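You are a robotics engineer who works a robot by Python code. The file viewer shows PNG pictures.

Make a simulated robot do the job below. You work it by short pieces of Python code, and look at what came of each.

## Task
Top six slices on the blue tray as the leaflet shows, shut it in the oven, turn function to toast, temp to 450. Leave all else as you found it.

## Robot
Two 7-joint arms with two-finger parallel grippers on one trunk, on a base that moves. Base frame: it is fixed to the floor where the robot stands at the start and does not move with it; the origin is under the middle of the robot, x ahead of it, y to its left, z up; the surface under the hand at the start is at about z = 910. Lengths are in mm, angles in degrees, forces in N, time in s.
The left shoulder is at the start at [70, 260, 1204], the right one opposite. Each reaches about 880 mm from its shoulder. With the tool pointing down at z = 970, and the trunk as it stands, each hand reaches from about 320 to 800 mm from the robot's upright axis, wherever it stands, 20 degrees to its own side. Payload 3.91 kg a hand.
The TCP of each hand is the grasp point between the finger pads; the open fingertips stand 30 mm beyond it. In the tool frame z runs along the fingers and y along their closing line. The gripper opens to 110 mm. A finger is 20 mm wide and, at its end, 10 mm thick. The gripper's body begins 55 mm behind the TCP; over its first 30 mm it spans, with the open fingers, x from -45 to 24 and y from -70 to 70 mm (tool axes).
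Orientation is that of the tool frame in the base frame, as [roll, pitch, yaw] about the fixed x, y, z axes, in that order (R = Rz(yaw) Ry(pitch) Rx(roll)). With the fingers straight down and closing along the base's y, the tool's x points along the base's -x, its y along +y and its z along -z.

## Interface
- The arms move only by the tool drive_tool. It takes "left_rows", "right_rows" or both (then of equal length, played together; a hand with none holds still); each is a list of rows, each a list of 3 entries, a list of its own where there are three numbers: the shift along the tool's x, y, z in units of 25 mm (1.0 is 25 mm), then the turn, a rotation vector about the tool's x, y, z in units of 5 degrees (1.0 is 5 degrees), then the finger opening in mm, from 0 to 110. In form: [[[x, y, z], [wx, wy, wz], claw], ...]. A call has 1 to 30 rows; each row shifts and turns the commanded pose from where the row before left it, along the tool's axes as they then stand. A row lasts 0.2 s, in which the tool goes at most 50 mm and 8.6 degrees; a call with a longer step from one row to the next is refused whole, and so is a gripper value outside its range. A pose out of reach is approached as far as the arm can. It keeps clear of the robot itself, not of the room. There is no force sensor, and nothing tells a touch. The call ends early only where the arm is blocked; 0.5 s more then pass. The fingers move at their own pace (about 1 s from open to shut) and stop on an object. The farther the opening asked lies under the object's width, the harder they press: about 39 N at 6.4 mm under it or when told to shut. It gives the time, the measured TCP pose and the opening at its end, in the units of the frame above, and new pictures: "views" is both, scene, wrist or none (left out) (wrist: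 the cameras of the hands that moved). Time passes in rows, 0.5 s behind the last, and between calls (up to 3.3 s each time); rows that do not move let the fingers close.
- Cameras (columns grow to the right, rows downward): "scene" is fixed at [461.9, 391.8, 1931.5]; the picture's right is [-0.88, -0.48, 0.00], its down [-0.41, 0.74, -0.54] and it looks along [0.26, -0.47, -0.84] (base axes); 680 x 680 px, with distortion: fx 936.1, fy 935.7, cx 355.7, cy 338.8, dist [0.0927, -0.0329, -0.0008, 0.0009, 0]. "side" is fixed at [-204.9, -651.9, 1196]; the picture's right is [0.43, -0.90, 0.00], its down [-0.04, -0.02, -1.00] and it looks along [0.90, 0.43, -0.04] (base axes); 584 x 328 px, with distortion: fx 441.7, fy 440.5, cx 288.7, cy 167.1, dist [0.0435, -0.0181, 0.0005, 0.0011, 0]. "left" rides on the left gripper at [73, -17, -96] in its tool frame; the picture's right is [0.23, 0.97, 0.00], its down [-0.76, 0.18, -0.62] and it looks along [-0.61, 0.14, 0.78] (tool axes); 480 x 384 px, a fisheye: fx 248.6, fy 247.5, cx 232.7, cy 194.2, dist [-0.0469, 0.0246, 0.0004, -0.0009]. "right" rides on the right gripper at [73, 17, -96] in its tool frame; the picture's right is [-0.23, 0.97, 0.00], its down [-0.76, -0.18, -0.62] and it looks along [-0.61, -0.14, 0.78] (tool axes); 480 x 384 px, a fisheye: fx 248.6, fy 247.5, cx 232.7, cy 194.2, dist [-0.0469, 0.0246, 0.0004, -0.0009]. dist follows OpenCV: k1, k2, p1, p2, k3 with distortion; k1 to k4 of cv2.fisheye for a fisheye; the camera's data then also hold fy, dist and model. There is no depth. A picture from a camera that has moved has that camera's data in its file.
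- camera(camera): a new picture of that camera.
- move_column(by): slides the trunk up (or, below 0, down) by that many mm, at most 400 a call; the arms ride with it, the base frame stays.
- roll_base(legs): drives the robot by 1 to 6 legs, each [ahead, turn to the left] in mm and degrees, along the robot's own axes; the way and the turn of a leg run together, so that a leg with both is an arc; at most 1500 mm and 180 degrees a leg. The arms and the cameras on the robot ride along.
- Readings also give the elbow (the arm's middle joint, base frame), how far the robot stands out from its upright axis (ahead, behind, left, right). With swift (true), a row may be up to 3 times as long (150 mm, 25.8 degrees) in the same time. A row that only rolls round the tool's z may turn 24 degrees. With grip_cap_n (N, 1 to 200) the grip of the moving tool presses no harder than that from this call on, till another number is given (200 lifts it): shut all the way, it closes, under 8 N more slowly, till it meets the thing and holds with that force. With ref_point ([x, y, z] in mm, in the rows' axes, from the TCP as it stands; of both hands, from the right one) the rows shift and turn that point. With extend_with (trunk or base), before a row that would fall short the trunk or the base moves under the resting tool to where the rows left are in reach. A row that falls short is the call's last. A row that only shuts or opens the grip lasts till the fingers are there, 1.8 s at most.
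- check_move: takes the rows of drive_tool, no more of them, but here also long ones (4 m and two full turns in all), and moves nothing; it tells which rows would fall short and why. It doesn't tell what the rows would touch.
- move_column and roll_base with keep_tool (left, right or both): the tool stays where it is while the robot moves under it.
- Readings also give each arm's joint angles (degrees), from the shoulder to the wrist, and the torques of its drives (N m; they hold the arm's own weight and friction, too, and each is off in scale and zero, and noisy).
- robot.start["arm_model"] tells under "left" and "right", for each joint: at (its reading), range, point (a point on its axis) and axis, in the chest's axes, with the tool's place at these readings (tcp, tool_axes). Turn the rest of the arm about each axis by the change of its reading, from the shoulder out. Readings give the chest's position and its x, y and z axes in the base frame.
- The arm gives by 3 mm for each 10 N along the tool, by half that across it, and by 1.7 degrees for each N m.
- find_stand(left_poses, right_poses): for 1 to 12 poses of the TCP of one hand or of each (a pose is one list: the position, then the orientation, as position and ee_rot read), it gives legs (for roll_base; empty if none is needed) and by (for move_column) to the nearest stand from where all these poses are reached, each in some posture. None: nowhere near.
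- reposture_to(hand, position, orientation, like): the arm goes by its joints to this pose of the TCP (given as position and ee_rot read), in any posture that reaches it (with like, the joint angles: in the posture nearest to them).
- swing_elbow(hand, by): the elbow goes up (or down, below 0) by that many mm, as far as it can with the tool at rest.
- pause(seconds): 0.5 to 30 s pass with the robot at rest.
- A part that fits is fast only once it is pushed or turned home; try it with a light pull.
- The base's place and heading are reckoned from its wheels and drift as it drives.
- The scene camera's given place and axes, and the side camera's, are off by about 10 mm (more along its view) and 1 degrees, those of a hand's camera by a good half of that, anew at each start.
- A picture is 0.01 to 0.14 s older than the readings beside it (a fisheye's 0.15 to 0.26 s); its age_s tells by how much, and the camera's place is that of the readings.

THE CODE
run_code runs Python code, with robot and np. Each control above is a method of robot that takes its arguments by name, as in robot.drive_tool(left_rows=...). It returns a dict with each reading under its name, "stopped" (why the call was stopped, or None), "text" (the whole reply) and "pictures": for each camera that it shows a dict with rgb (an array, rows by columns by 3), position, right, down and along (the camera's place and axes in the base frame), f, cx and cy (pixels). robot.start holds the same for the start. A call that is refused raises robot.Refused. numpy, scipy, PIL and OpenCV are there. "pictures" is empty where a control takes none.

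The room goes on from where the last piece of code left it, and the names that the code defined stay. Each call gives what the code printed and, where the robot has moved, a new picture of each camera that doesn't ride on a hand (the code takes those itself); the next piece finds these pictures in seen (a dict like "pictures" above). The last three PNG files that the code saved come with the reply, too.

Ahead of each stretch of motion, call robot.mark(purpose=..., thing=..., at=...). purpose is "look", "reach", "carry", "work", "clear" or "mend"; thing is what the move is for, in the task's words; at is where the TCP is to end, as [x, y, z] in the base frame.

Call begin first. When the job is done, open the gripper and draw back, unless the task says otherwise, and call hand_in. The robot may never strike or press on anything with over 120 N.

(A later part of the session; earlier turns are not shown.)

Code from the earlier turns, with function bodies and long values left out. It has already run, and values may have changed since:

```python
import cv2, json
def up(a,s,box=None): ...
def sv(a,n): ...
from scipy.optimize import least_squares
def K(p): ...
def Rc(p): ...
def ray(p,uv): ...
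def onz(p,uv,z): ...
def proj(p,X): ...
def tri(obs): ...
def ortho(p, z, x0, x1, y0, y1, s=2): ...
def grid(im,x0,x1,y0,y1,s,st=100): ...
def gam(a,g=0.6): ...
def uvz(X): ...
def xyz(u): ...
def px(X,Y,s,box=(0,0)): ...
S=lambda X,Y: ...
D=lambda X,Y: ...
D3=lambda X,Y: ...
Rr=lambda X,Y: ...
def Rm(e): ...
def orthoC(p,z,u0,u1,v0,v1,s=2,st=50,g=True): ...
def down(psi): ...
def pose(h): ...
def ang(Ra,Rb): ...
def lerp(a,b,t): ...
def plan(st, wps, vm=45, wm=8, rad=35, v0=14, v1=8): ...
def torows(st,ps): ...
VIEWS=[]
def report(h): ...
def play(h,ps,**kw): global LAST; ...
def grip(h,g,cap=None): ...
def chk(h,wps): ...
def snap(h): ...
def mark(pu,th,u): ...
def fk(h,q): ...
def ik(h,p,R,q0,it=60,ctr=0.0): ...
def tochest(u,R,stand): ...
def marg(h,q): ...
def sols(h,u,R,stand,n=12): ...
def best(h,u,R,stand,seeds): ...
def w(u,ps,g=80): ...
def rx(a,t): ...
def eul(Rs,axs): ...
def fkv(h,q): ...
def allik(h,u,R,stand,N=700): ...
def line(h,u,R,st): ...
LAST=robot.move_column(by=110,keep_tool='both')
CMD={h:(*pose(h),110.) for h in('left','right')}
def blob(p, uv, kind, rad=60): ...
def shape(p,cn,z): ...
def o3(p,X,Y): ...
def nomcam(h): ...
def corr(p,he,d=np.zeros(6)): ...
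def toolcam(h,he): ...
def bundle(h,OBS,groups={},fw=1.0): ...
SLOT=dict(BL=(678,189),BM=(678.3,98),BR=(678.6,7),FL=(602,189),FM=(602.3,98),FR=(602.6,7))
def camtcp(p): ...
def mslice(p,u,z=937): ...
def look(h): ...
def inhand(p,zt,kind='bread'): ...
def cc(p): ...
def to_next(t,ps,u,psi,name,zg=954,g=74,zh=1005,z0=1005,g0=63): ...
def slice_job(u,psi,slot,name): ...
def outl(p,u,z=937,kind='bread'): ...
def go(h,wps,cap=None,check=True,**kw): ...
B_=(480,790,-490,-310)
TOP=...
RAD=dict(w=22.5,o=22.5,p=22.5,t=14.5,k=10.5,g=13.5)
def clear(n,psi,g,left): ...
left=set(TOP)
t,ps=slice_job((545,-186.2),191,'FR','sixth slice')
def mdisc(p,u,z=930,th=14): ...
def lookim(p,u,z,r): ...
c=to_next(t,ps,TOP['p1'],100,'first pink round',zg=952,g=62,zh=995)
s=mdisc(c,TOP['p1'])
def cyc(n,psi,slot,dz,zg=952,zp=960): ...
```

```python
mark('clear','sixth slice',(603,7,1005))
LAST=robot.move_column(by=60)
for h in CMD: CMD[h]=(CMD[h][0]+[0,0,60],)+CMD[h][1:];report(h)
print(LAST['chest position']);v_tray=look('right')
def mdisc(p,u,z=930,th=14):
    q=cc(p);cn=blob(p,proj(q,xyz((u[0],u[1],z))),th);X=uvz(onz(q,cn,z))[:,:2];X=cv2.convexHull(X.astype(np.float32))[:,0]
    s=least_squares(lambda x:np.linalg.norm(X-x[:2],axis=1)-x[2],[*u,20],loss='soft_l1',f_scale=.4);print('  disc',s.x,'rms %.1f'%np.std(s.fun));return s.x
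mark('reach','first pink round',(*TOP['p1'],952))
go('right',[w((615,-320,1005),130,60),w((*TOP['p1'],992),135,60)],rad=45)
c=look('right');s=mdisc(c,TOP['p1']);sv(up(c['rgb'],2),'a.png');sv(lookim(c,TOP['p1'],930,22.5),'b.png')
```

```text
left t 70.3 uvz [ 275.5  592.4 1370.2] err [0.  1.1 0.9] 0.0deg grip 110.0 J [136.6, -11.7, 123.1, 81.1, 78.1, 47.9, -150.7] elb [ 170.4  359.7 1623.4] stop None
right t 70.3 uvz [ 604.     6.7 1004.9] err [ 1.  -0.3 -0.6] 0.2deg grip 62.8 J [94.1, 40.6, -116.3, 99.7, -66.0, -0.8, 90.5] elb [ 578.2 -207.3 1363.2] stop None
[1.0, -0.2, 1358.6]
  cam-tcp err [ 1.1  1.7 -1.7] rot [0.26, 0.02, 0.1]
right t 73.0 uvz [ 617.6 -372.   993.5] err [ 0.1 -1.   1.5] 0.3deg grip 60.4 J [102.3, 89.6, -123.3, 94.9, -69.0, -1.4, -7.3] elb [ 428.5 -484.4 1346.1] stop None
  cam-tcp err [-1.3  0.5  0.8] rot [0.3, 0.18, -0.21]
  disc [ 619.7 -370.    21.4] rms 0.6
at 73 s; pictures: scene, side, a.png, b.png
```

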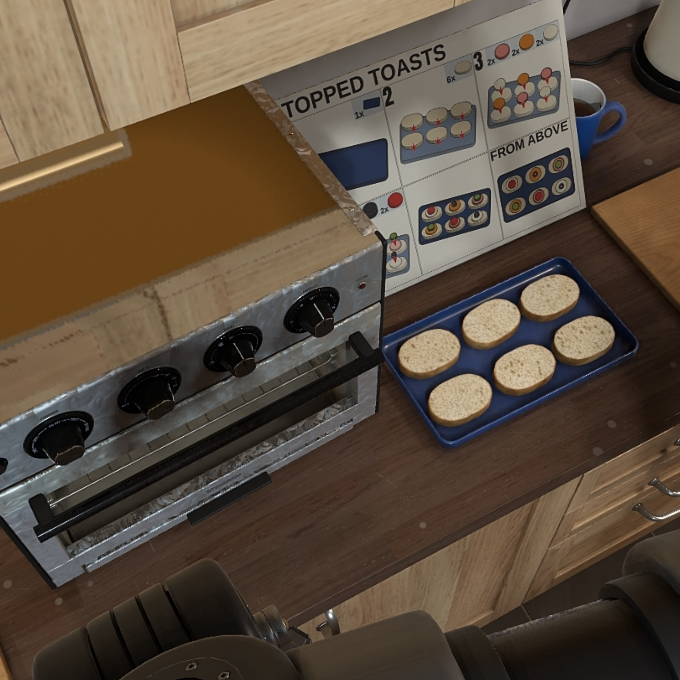

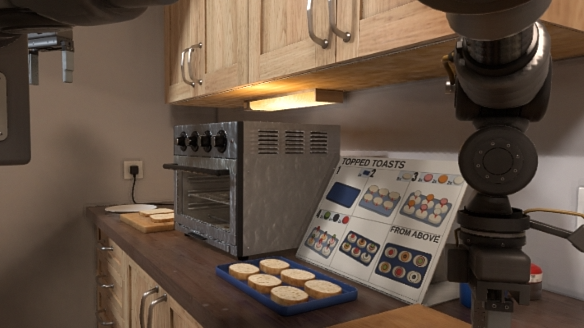

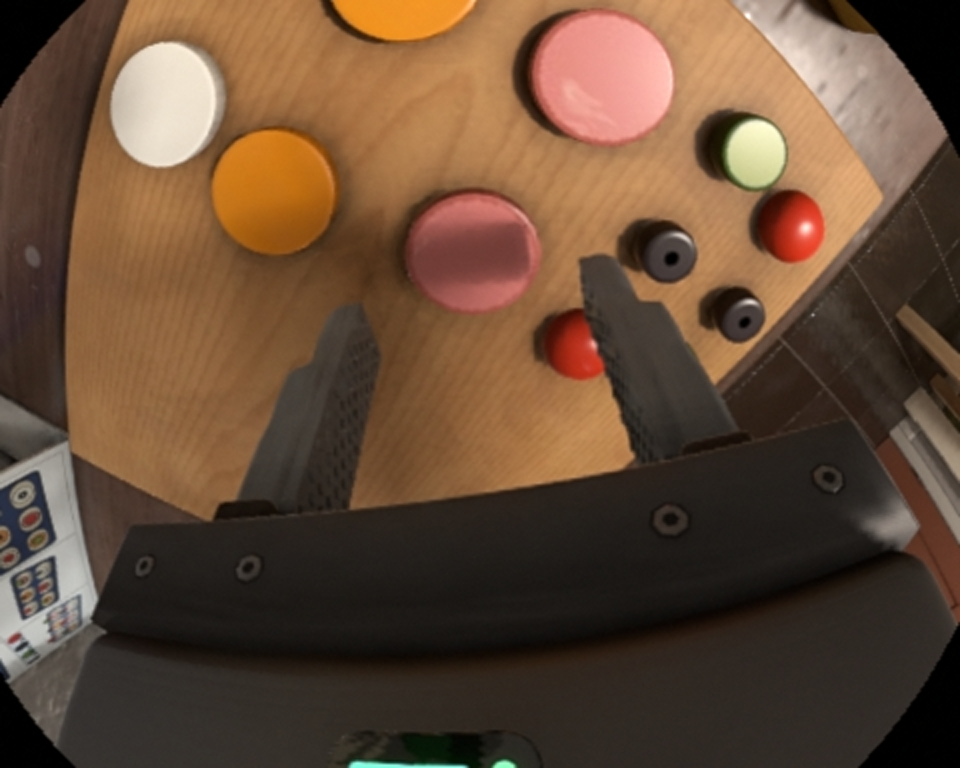

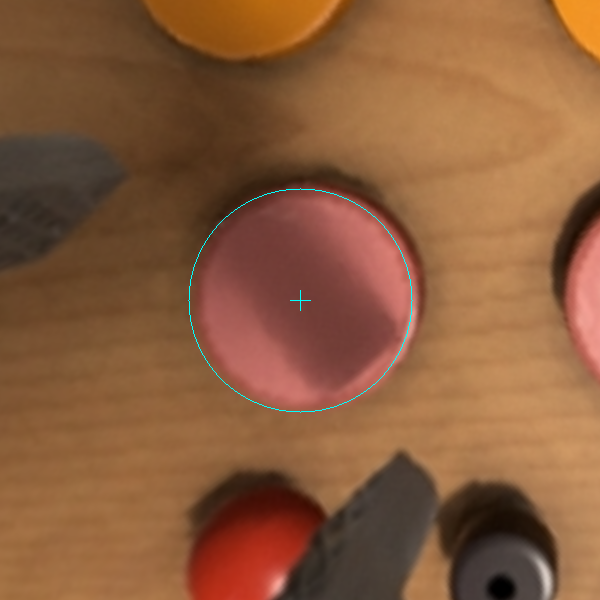

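```python
def sblob(p,uv):
    rgb=cv2.GaussianBlur(up(p['rgb'],3),(0,0),1.5).astype(float);x,y=int(uv[0]*3+1),int(uv[1]*3+1)
    m=((rgb[...,0]>120)&(rgb[...,2]>0.66*rgb[...,0])&(rgb[...,2]<rgb[...,0])).astype(np.uint8);m=cv2.morphologyEx(m,cv2.MORPH_CLOSE,np.ones((5,5),np.uint8));m=cv2.morphologyEx(m,cv2.MORPH_OPEN,np.ones((9,9),np.uint8))
    cs=[c for c in cv2.findContours(m,cv2.RETR_EXTERNAL,cv2.CHAIN_APPROX_NONE)[0] if cv2.pointPolygonTest(c,(x,y),False)>=0]
    return (cs[0][:,0]+.5)/3-.5
sc=seen['scene'];SM={}
for n,t in SLOT.items():
    s=shape(sc,sblob(sc,proj(sc,xyz((t[0]+3,t[1]+10,928)))),928);SM[n]=s[0];print(n,s[0]-t,round(s[1],1),s[2])
off=np.mean([SM[n]-SLOT[n] for n in SLOT],0);print(off)
CEN={n:SM[n]-off for n in SLOT};print(CEN)
mark('reach','first pink round',(618,-371,952))
go('right',[w((618,-371,952),135,59)],v1=6);grip('right',0,cap=10)
d=look('right');sv(up(d['rgb'],2),'a.png')
assert 40<LAST['right_grip_width']<48
t=CEN['FM'];mark('carry','first pink round',(*t,960.5))
go('right',[w((618,-371,1000),135,0),w((t[0],t[1]-40,1000),122,0),w((*t,980),120,0)],rad=40)
e=look('right');sv(up(e['rgb'],2),'b.png')
```

```text
BL [5.  9.9] 89.4 [79.8 54.1]
BM [5.7 8. ] 96.7 [79.8 53.5]
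BR [ 2.9 10.1] 90.9 [80.  53.8]
FL [ 5.2 11.2] 90.2 [79.9 54.5]
FM [ 3.5 10.1] 90.2 [79.7 53.6]
FR [ 3.8 10.3] 90.1 [79.8 53.4]
[4.3 9.9]
{'BL': array([678.6, 189. ]), 'BM': array([679.7,  96. ]), 'BR': array([677.2,   7.1]), 'FL': array([603.3, 190.3]), 'FM': array([601.9,  97.2]), 'FR': array([602.4,   7.4])}
right t 74.9 uvz [ 616.  -370.4  954.1] err [-2.   0.6  2.1] 0.2deg grip 60.3 J [95.6, 86.3, -126.7, 92.5, -58.9, -1.1, -6.5] elb [ 444.4 -471.  1343.1] stop None
right t 76.5 uvz [ 615.7 -370.6  954.1] err [-2.3  0.4  2.1] 0.1deg grip 45.1 J [95.5, 86.4, -126.6, 92.5, -59.0, -1.0, -6.7] elb [ 443.6 -471.6 1342.2] stop None
  cam-tcp err [-1.6  0.6  1.1] rot [-0.01, -0.05, -0.16]
right t 79.7 uvz [601.1  97.9 981. ] err [-0.8  0.7  1. ] 0.2deg grip 45.1 J [87.1, 27.4, -109.4, 84.8, -69.0, -0.7, 60.0] elb [ 571.6 -119.1 1331.7] stop None
  cam-tcp err [-0.2  1.1  0.3] rot [0.1, 0.08, 0.23]
at 80 s; pictures: scene, side, a.png, b.png
```

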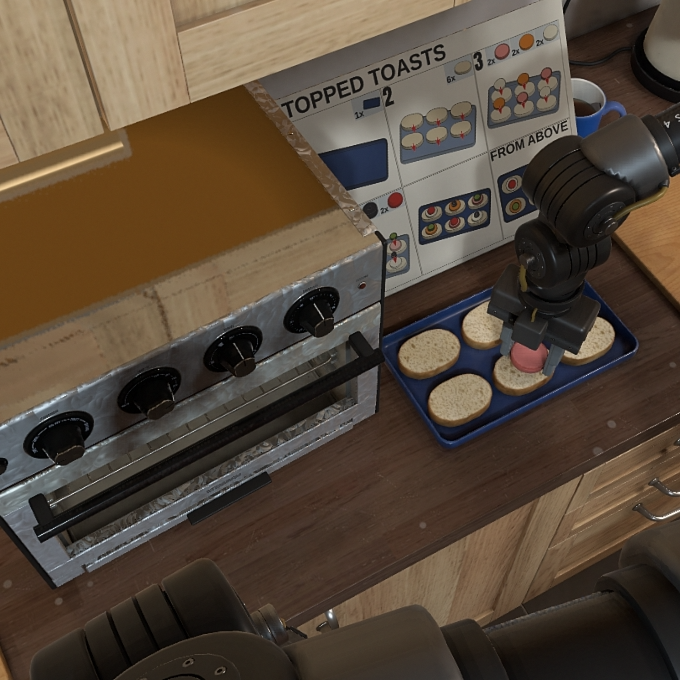

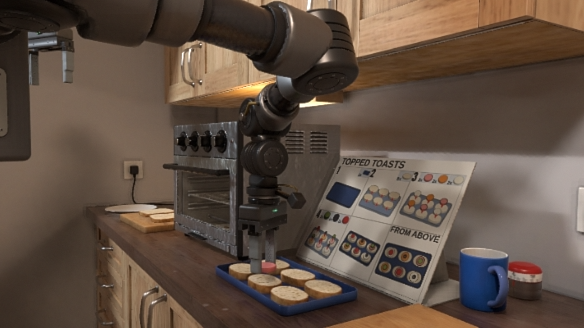

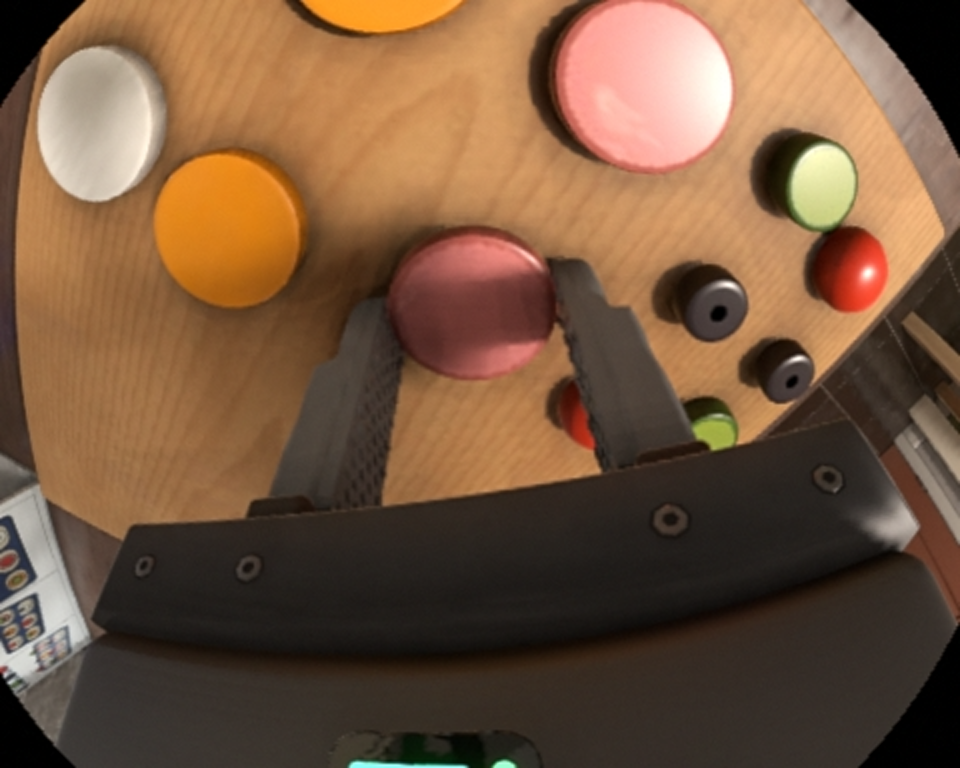

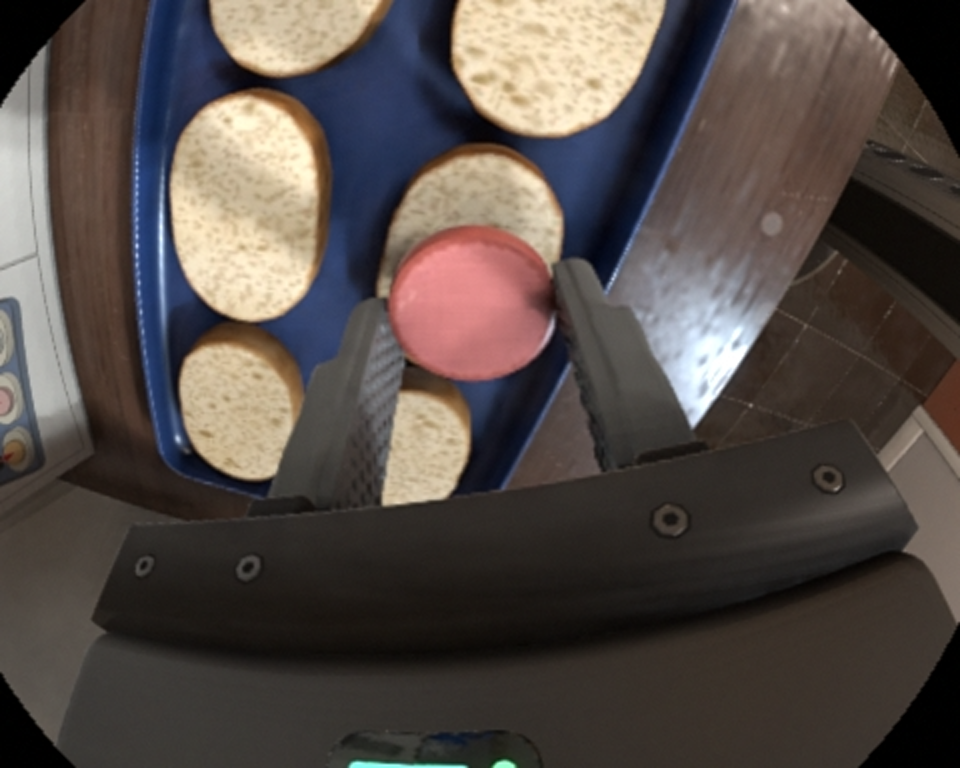

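```python
for z in(928,):
    q=cc(e);print(shape(q,sblob(e,proj(q,xyz((*CEN['BM'],z)))),z),CEN['BM'])
sv(orthoC(cc(e),928,530,750,-70,260,4,st=20),'b.png')
go('right',[w((*CEN['FM'],961),120,0)],v1=5)
mark('clear','first pink round',(*CEN['FM'],1000));grip('right',56)
def to_top(n,psi,name,zg=952,zh=992,z0=1000,g=None):
    u=TOP[n];g=g or 2*RAD[n[0]]+14;p,R,g0=CMD['right'];t=uvz(p)
    mark('reach',name,(*u,zg))
    go('right',[((t[0],t[1],z0),R,g0),w((u[0],u[1]+45,max(z0,zh+10)),psi,g),w((*u,zh),psi,g)],rad=45);return look('right')
c=to_top('p2',145,'second pink round');s=mdisc(c,TOP['p2']);sv(up(c['rgb'],2),'a.png');sv(lookim(c,TOP['p2'],930,22.5),'c.png')
```

```text
(array([680. ,  97.2]), np.float64(98.65176584826946), array([79.3, 53.1])) [679.7  96. ]
right t 80.6 uvz [600.1  97.1 961.2] err [-1.9 -0.   0.2] 0.4deg grip 45.1 J [85.6, 26.7, -111.4, 83.1, -66.1, -1.2, 59.2] elb [ 571.9 -114.6 1324.7] stop None
right t 81.2 uvz [600.4  97.2 961.1] err [-1.5  0.   0.1] 0.3deg grip 56.1 J [85.5, 26.7, -111.3, 83.0, -66.1, -1.3, 59.6] elb [ 571.9 -114.6 1324.7] stop None
right t 85.2 uvz [ 616.1 -444.   992.6] err [-0.9 -1.   0.6] 0.4deg grip 59.1 J [92.2, 93.5, -114.4, 84.9, -68.2, 1.8, -30.9] elb [ 409.6 -499.1 1348.4] stop None
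  cam-tcp err [ 0.4 -0.8 -1.2] rot [-0.05, 0.38, 0.25]
  disc [ 616.5 -447.2   22. ] rms 0.7
at 85 s; pictures: scene, side, b.png, a.png, c.png
```

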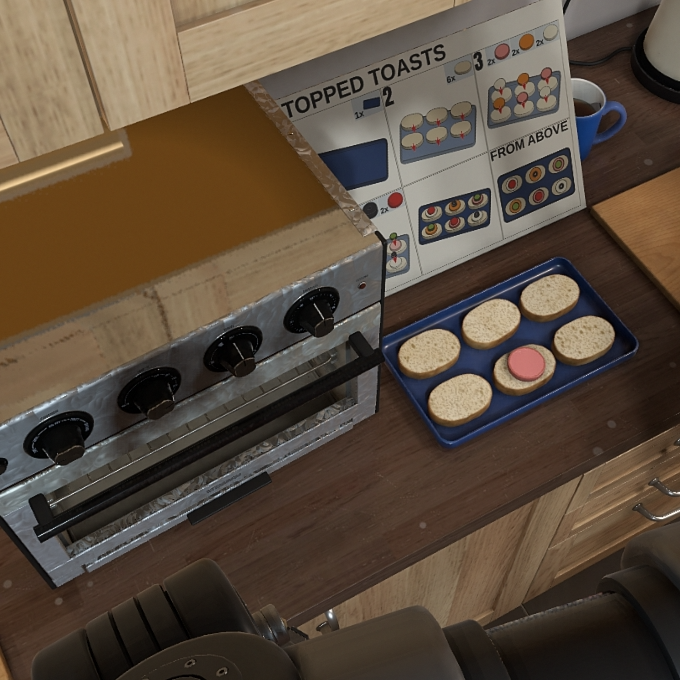

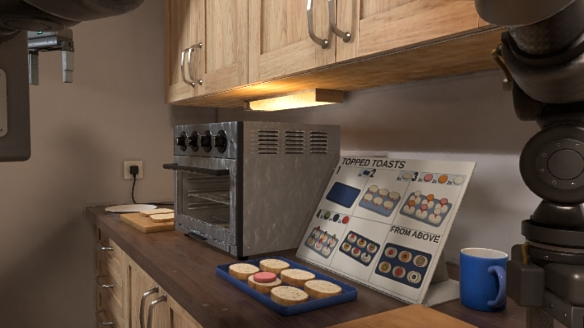

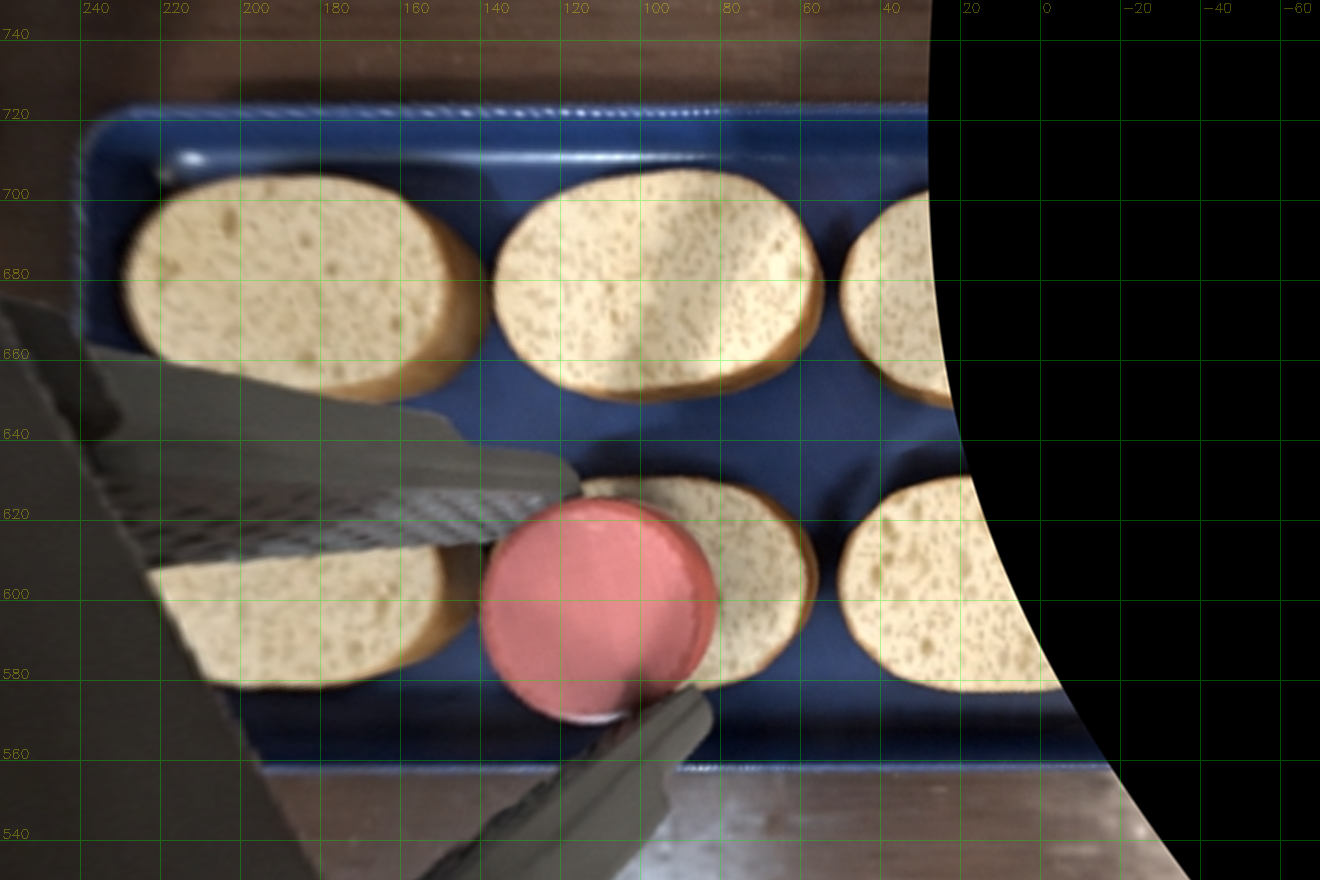

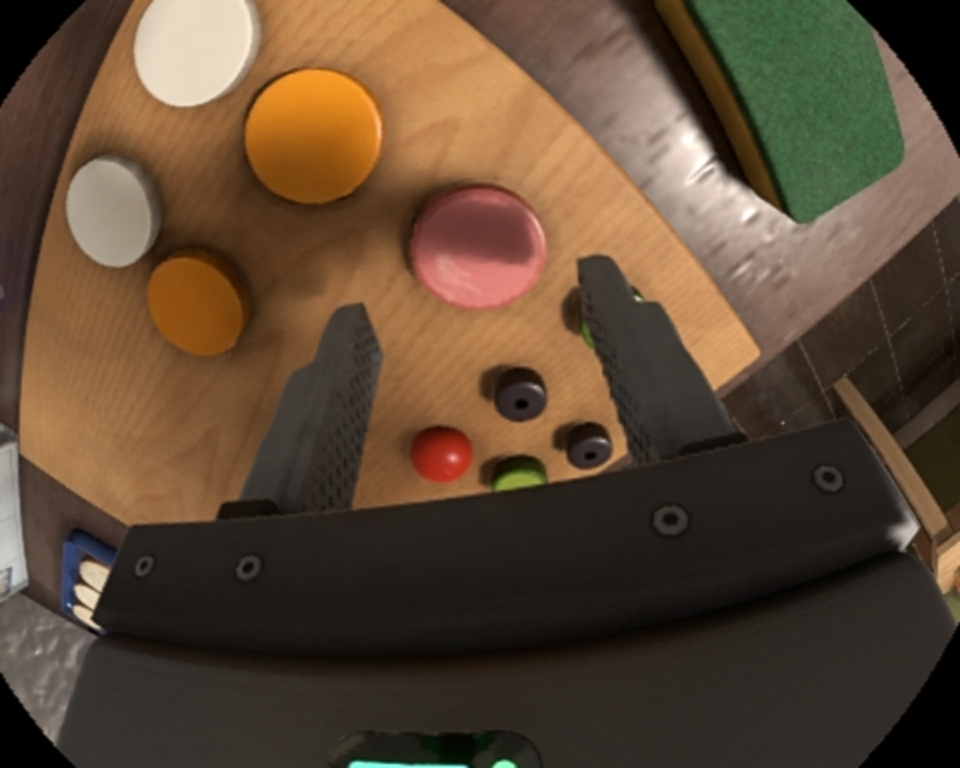

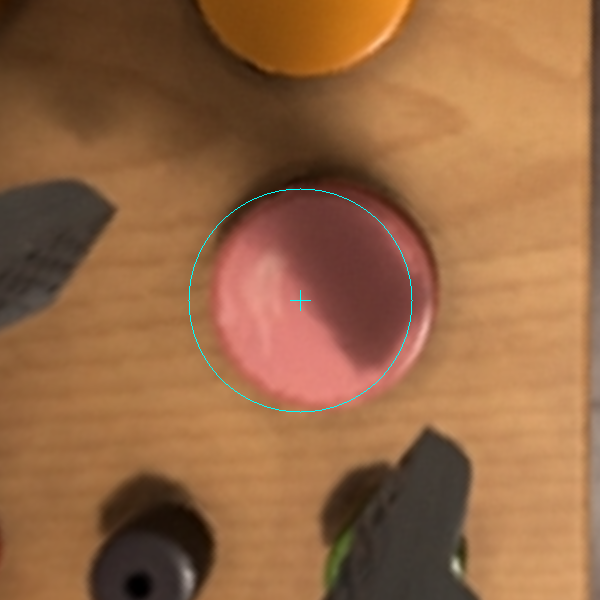

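```python
for n in CEN: CEN[n]=CEN[n]+[1.5,.3]
for n in('o2','o1','w1'): mdisc(c,TOP[n])
def top_job(u,psi,slot,name,zg=952,zp=960.7,wd=45,ps=None,zc=1000,cap=10,t=None):
    mark('reach',name,(*u,zg))
    go('right',[w((*u,zg),psi,CMD['right'][2])],v1=6);grip('right',0,cap=cap)
    assert abs(LAST['right_grip_width']-wd)<4
    t=CEN[slot] if t is None else t;ps=ps or min(psi,125);mark('carry',name,(*t,zp))
    go('right',[w((*u,zc),psi,0),w((*t,zc),ps,0),w((*t,zp),ps,0)],rad=28,v1=5)
    mark('clear',name,(*t,zc));grip('right',wd+11)
top_job((617,-447),145,'BR','second pink round')
c=to_top('o1',140,'first orange round');s=mdisc(c,TOP['o1']);sv(up(c['rgb'],2),'a.png');sv(lookim(c,TOP['o1'],930,22.5),'c.png')
```

```text
disc [ 684.8 -445.1   22.6] rms 3.4
  disc [ 688.6 -359.8   22.1] rms 0.2
  disc [ 740.2 -373.5   22.3] rms 0.2
right t 86.3 uvz [ 617.8 -447.5  954.1] err [ 0.8 -0.5  2.1] 0.1deg grip 59.1 J [86.6, 90.6, -119.3, 82.0, -57.6, 4.4, -30.0] elb [ 420.6 -490.7 1344.2] stop None
right t 87.9 uvz [ 616.  -447.1  953.3] err [-1.  -0.1  1.3] 0.3deg grip 44.4 J [86.5, 90.8, -119.1, 82.3, -57.6, 4.2, -29.9] elb [ 420.  -489.3 1343.4] stop None
right t 91.4 uvz [678.4   6.2 961. ] err [-0.3 -1.2  0.3] 0.4deg grip 44.4 J [84.8, 36.9, -110.8, 74.7, -65.7, 2.2, 36.3] elb [ 577.7 -179.6 1322.8] stop None
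right t 92.0 uvz [678.8   6.3 960.5] err [ 0.1 -1.1 -0.2] 0.4deg grip 56.6 J [84.8, 36.8, -110.7, 74.5, -65.7, 2.3, 36.2] elb [ 577.7 -179.6 1322.8] stop None
right t 94.9 uvz [ 688.5 -359.8  993.9] err [-0.5 -1.8  1.9] 0.1deg grip 58.4 J [89.7, 78.4, -113.4, 76.7, -66.8, 5.2, -18.1] elb [ 483.7 -435.3 1351.6] stop None
  cam-tcp err [-0.3 -0.6  1.6] rot [0.2, -0.02, -0.03]
  disc [ 691.5 -358.6   19.9] rms 1.2
at 95 s; pictures: scene, side, a.png, c.png
```

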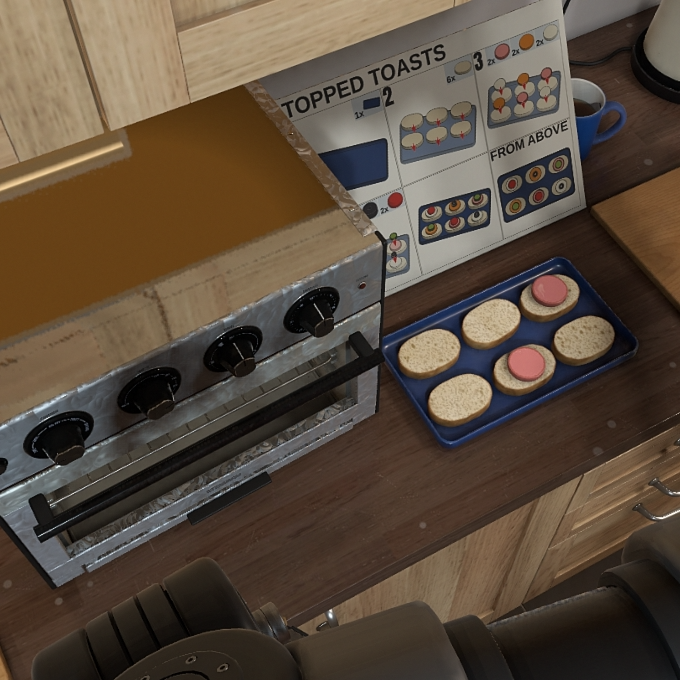

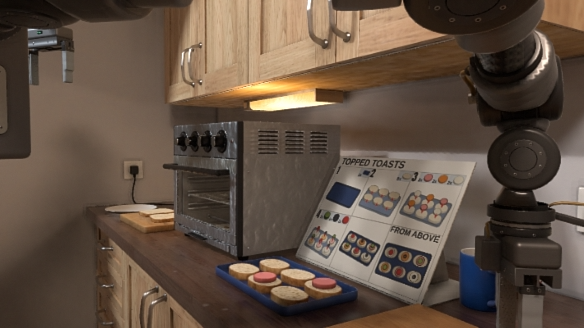

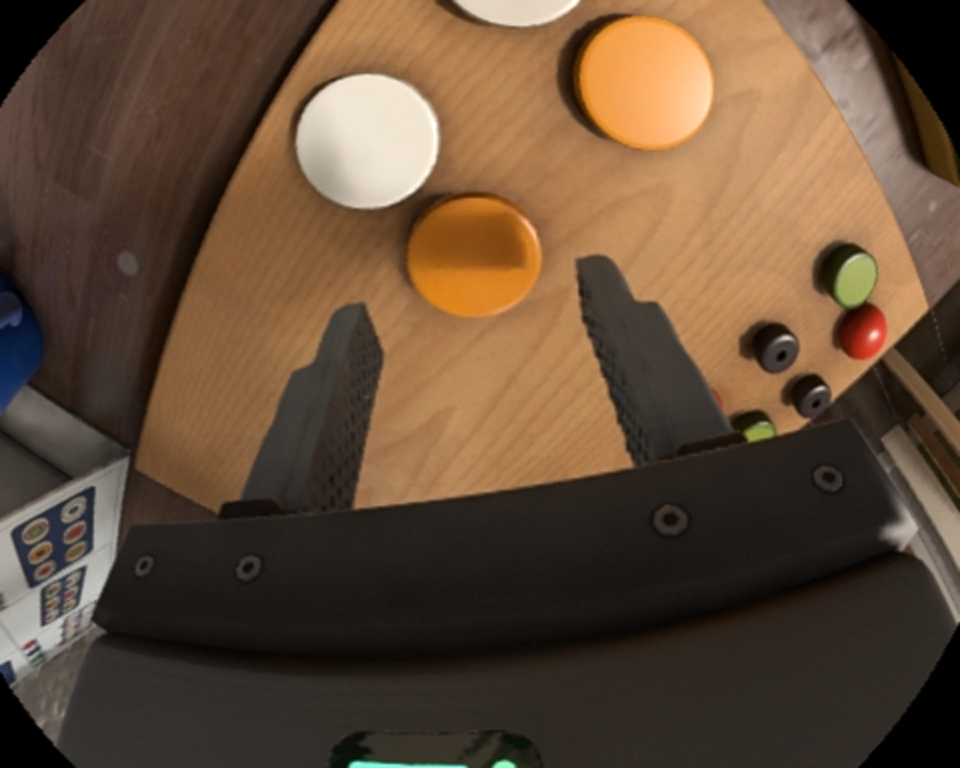

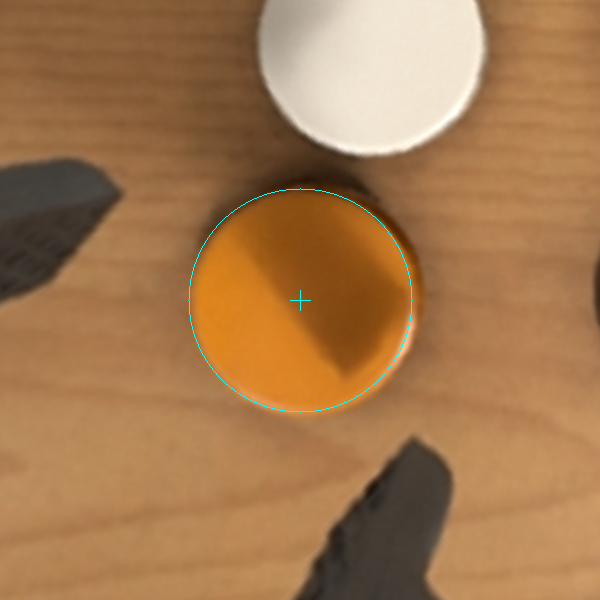

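```python
s=mdisc(c,TOP['o2'],th=25);s=mdisc(c,TOP['w1'],th=20)
TOP.update(o2=(684.5,-444),w1=(741,-372.5),w2=(740.5,-447))
top_job((689,-358.5),140,'FL','first orange round')
c=to_top('o2',143,'second orange round');sv(up(c['rgb'],2),'a.png');sv(lookim(c,TOP['o2'],930,22.5),'c.png')
```

```text
disc [ 684.  -443.1   22.5] rms 0.2
  disc [ 740.4 -372.6   22.1] rms 0.1
right t 96.1 uvz [ 689.  -358.9  953.9] err [-0.  -0.4  1.9] 0.1deg grip 58.4 J [88.7, 75.5, -121.9, 74.7, -57.7, 8.0, -15.9] elb [ 493.  -420.7 1341.7] stop None
right t 97.4 uvz [ 689.2 -358.6  953.5] err [ 0.2 -0.1  1.5] 0.0deg grip 44.7 J [88.6, 75.4, -121.8, 74.6, -57.7, 8.0, -15.9] elb [ 491.3 -421.2 1344.4] stop None
right t 101.3 uvz [604.4 189.2 962.3] err [-0.4 -1.4  1.6] 0.3deg grip 44.9 J [85.9, 11.4, -113.1, 62.9, -66.9, 7.2, 51.1] elb [ 540.1  -22.  1316.2] stop None
right t 102.3 uvz [604.6 189.2 962.1] err [-0.2 -1.4  1.4] 0.3deg grip 55.6 J [85.9, 11.4, -113.1, 62.8, -66.9, 7.3, 51.1] elb [ 540.1  -22.  1316.2] stop None
right t 106.5 uvz [ 684.  -444.4  992.7] err [-0.5 -0.4  0.7] 0.2deg grip 57.8 J [95.3, 82.3, -122.3, 66.9, -65.0, 10.9, -33.5] elb [ 465.3 -454.4 1347.2] stop None
  cam-tcp err [-0.5  0.9 -1.3] rot [0.03, -0.1, -0.09]
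at 107 s; pictures: scene, side, a.png, c.png
```

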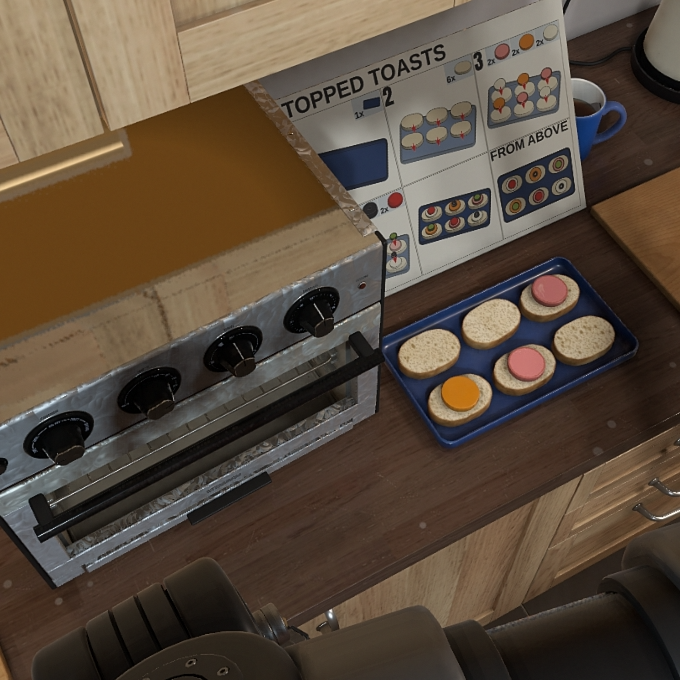

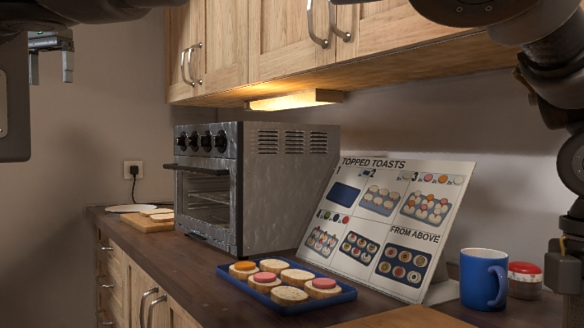

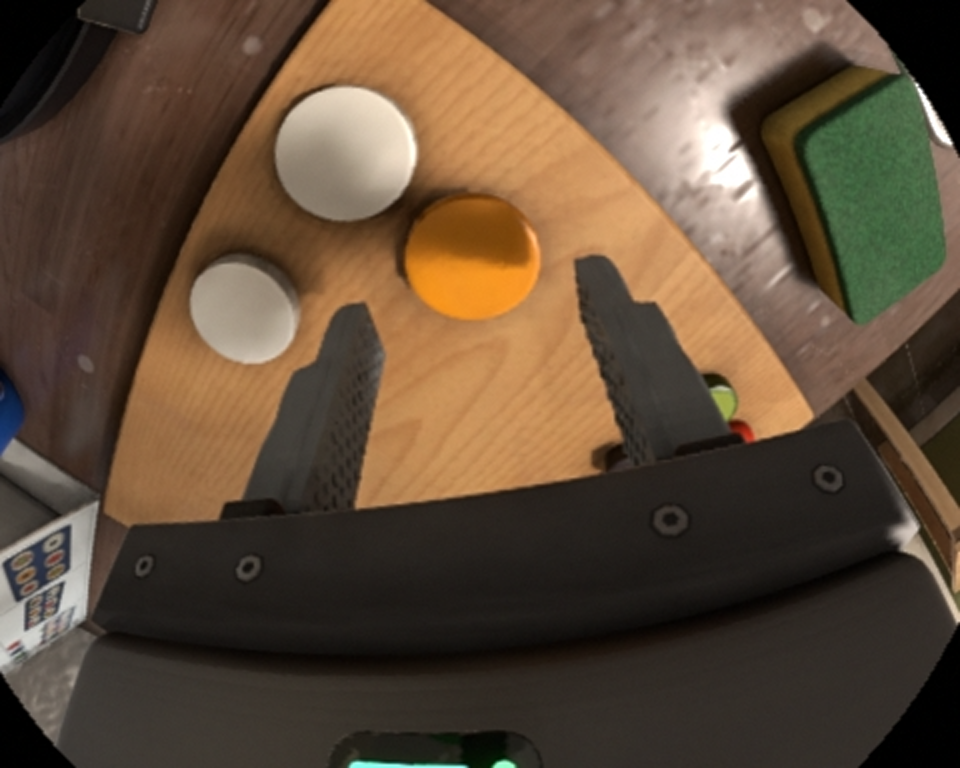

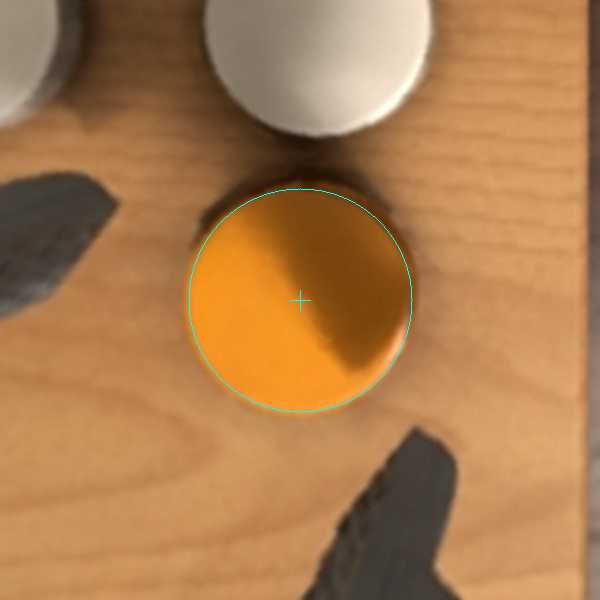

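```python
s=mdisc(c,TOP['w2'],th=22);TOP['w2']=(740.3,-447.3)
top_job((684.5,-443.8),143,'BM','second orange round')
c=to_top('w1',105,'first white round');sv(lookim(c,TOP['w1'],930,22.5),'c.png');s=mdisc(c,TOP['w1'],th=25)
assert np.abs(s[:2]-TOP['w1']).max()<3
top_job((s[:2]+TOP['w1'])/2,105,'BL','first white round')
c=to_top('w2',100,'second white round');sv(up(c['rgb'],2),'a.png');sv(lookim(c,TOP['w2'],930,22.5),'b.png')
```

```text
disc [ 740.1 -447.8   22.5] rms 2.5
right t 107.7 uvz [ 683.5 -443.8  954.2] err [-1.   0.   2.2] 0.3deg grip 57.8 J [87.1, 79.5, -123.6, 64.6, -56.0, 14.1, -30.7] elb [ 470.2 -441.9 1337.1] stop None
right t 109.1 uvz [ 683.3 -443.5  954.2] err [-1.2  0.3  2.2] 0.0deg grip 45.1 J [87.1, 79.5, -123.5, 64.5, -56.2, 14.3, -30.9] elb [ 478.2 -440.6 1335.8] stop None
right t 113.0 uvz [681.3  97.  962.6] err [0.1 0.7 1.9] 0.3deg grip 45.1 J [83.2, 23.1, -107.4, 58.6, -69.5, 5.0, 34.7] elb [ 563.4  -91.7 1305.1] stop None
right t 113.8 uvz [681.2  96.4 962.4] err [-0.   0.1  1.7] 0.1deg grip 56.1 J [83.2, 23.2, -107.4, 58.8, -69.5, 4.9, 34.7] elb [ 563.4  -91.7 1305.1] stop None
right t 117.1 uvz [ 739.4 -374.3  991.9] err [-1.6 -1.8 -0.1] 0.1deg grip 59.0 J [85.3, 70.1, -110.5, 56.2, -68.0, 12.2, 6.2] elb [ 515.6 -390.8 1339.1] stop None
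  cam-tcp err [-1.6  0.8  0.1] rot [0.04, 0.1, 0.07]
  disc [ 742.1 -373.2   22.4] rms 0.4
right t 118.2 uvz [ 740.4 -372.9  953.5] err [-1.1 -0.   1.5] 0.0deg grip 59.0 J [79.9, 67.2, -113.5, 52.6, -60.7, 15.9, 7.8] elb [ 522.5 -377.  1316.7] stop None
right t 119.7 uvz [ 740.  -373.2  953.5] err [-1.5 -0.4  1.5] 0.1deg grip 44.8 J [80.0, 67.4, -113.4, 52.9, -60.7, 15.8, 7.9] elb [ 521.5 -379.  1318.6] stop None
right t 123.6 uvz [679.9 188.8 960. ] err [-0.2 -0.5 -0.7] 0.1deg grip 44.8 J [81.6, 0.7, -119.9, 24.9, -68.3, 22.8, 48.2] elb [ 500.5   36.7 1289.9] stop None
right t 124.4 uvz [680.1 188.9 959.9] err [-0.  -0.4 -0.8] 0.1deg grip 55.7 J [81.6, 0.6, -120.2, 24.6, -68.3, 23.1, 48.2] elb [ 496.6   36.9 1288.5] stop None
right t 129.2 uvz [ 741.4 -447.2  991.4] err [ 1.1  0.1 -0.6] 0.4deg grip 62.9 J [86.3, 69.0, -122.3, 41.9, -63.6, 24.7, 1.3] elb [ 519.  -386.8 1334.8] stop None
  cam-tcp err [ 1.1  1.5 -1.1] rot [-0.15, 0.16, 0.24]
at 129 s; pictures: scene, side, c.png, a.png, b.png
```

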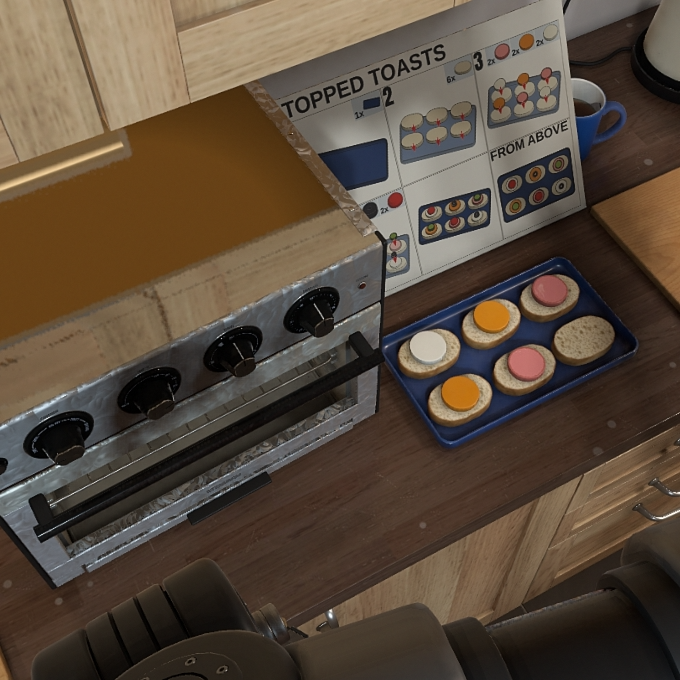

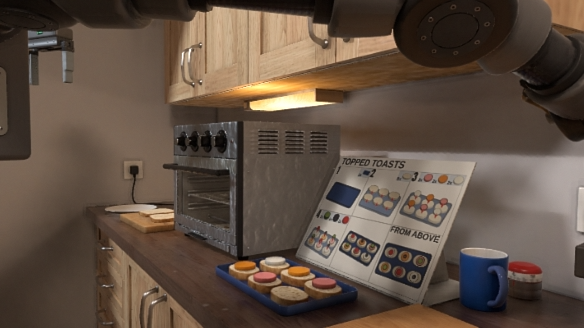

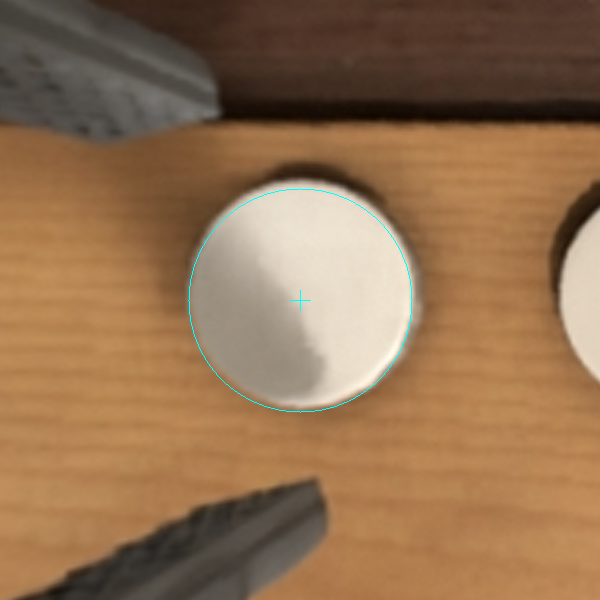

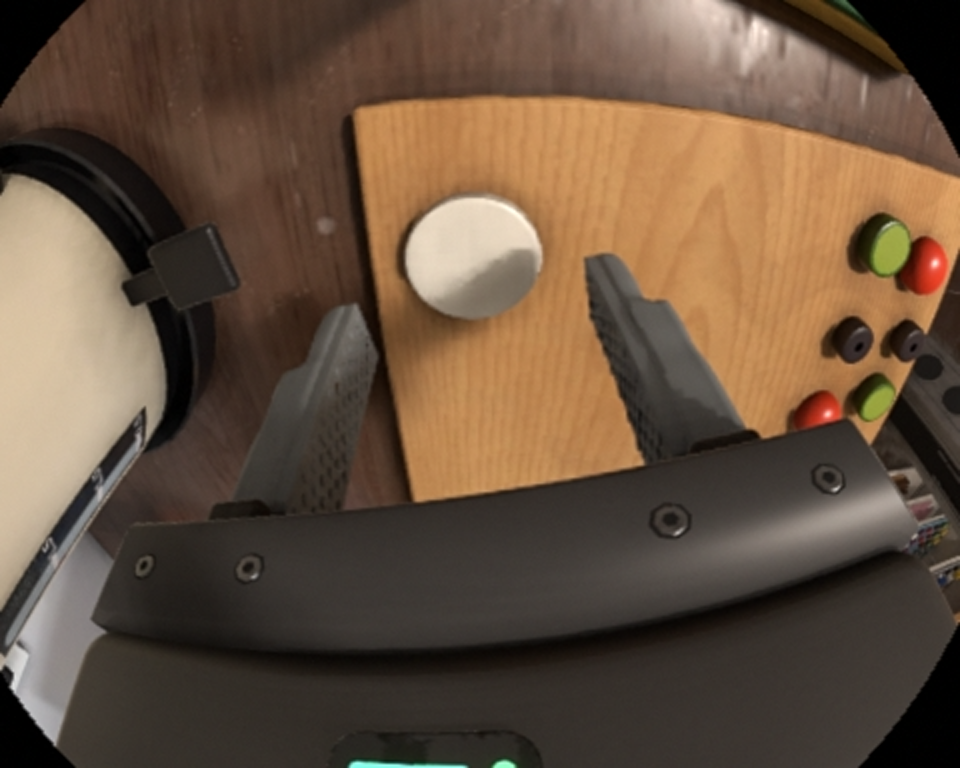

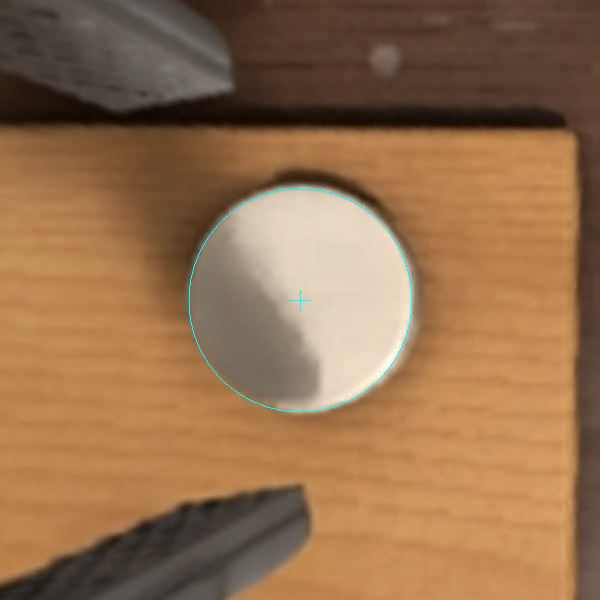

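```python
print([(i,uvz(p['tcp']).round().tolist()) for i,p in enumerate(VIEWS) if i>12])
def crop(p,u,s=8,hw=22):
    q=proj(cc(p),xyz(u));M=np.array([[s,0,-(q[0]-hw)*s],[0,s,-(q[1]-hw)*s]]);return cv2.warpAffine(p['rgb'],M,(2*hw*s,2*hw*s),flags=cv2.INTER_CUBIC)
VI=[9,14,16,17,19,20,len(VIEWS)-1]
rows=[]
for n in('t1','t2','g1','g2','k1','k2'):
    rows.append(np.hstack([gam(crop(VIEWS[i],(*TOP[n],930),s=4,hw=32),.7) for i in VI]))
sv(np.vstack(rows),'a.png')
```

```text
[(13, [545.0, -281.0, 1003.0]), (14, [545.0, -185.0, 1005.0]), (15, [604.0, 7.0, 1005.0]), (16, [618.0, -372.0, 994.0]), (17, [616.0, -371.0, 954.0]), (18, [601.0, 98.0, 981.0]), (19, [616.0, -444.0, 993.0]), (20, [688.0, -360.0, 994.0]), (21, [684.0, -444.0, 993.0]), (22, [739.0, -374.0, 992.0]), (23, [741.0, -447.0, 991.0])]
at 129 s; pictures: a.png
```

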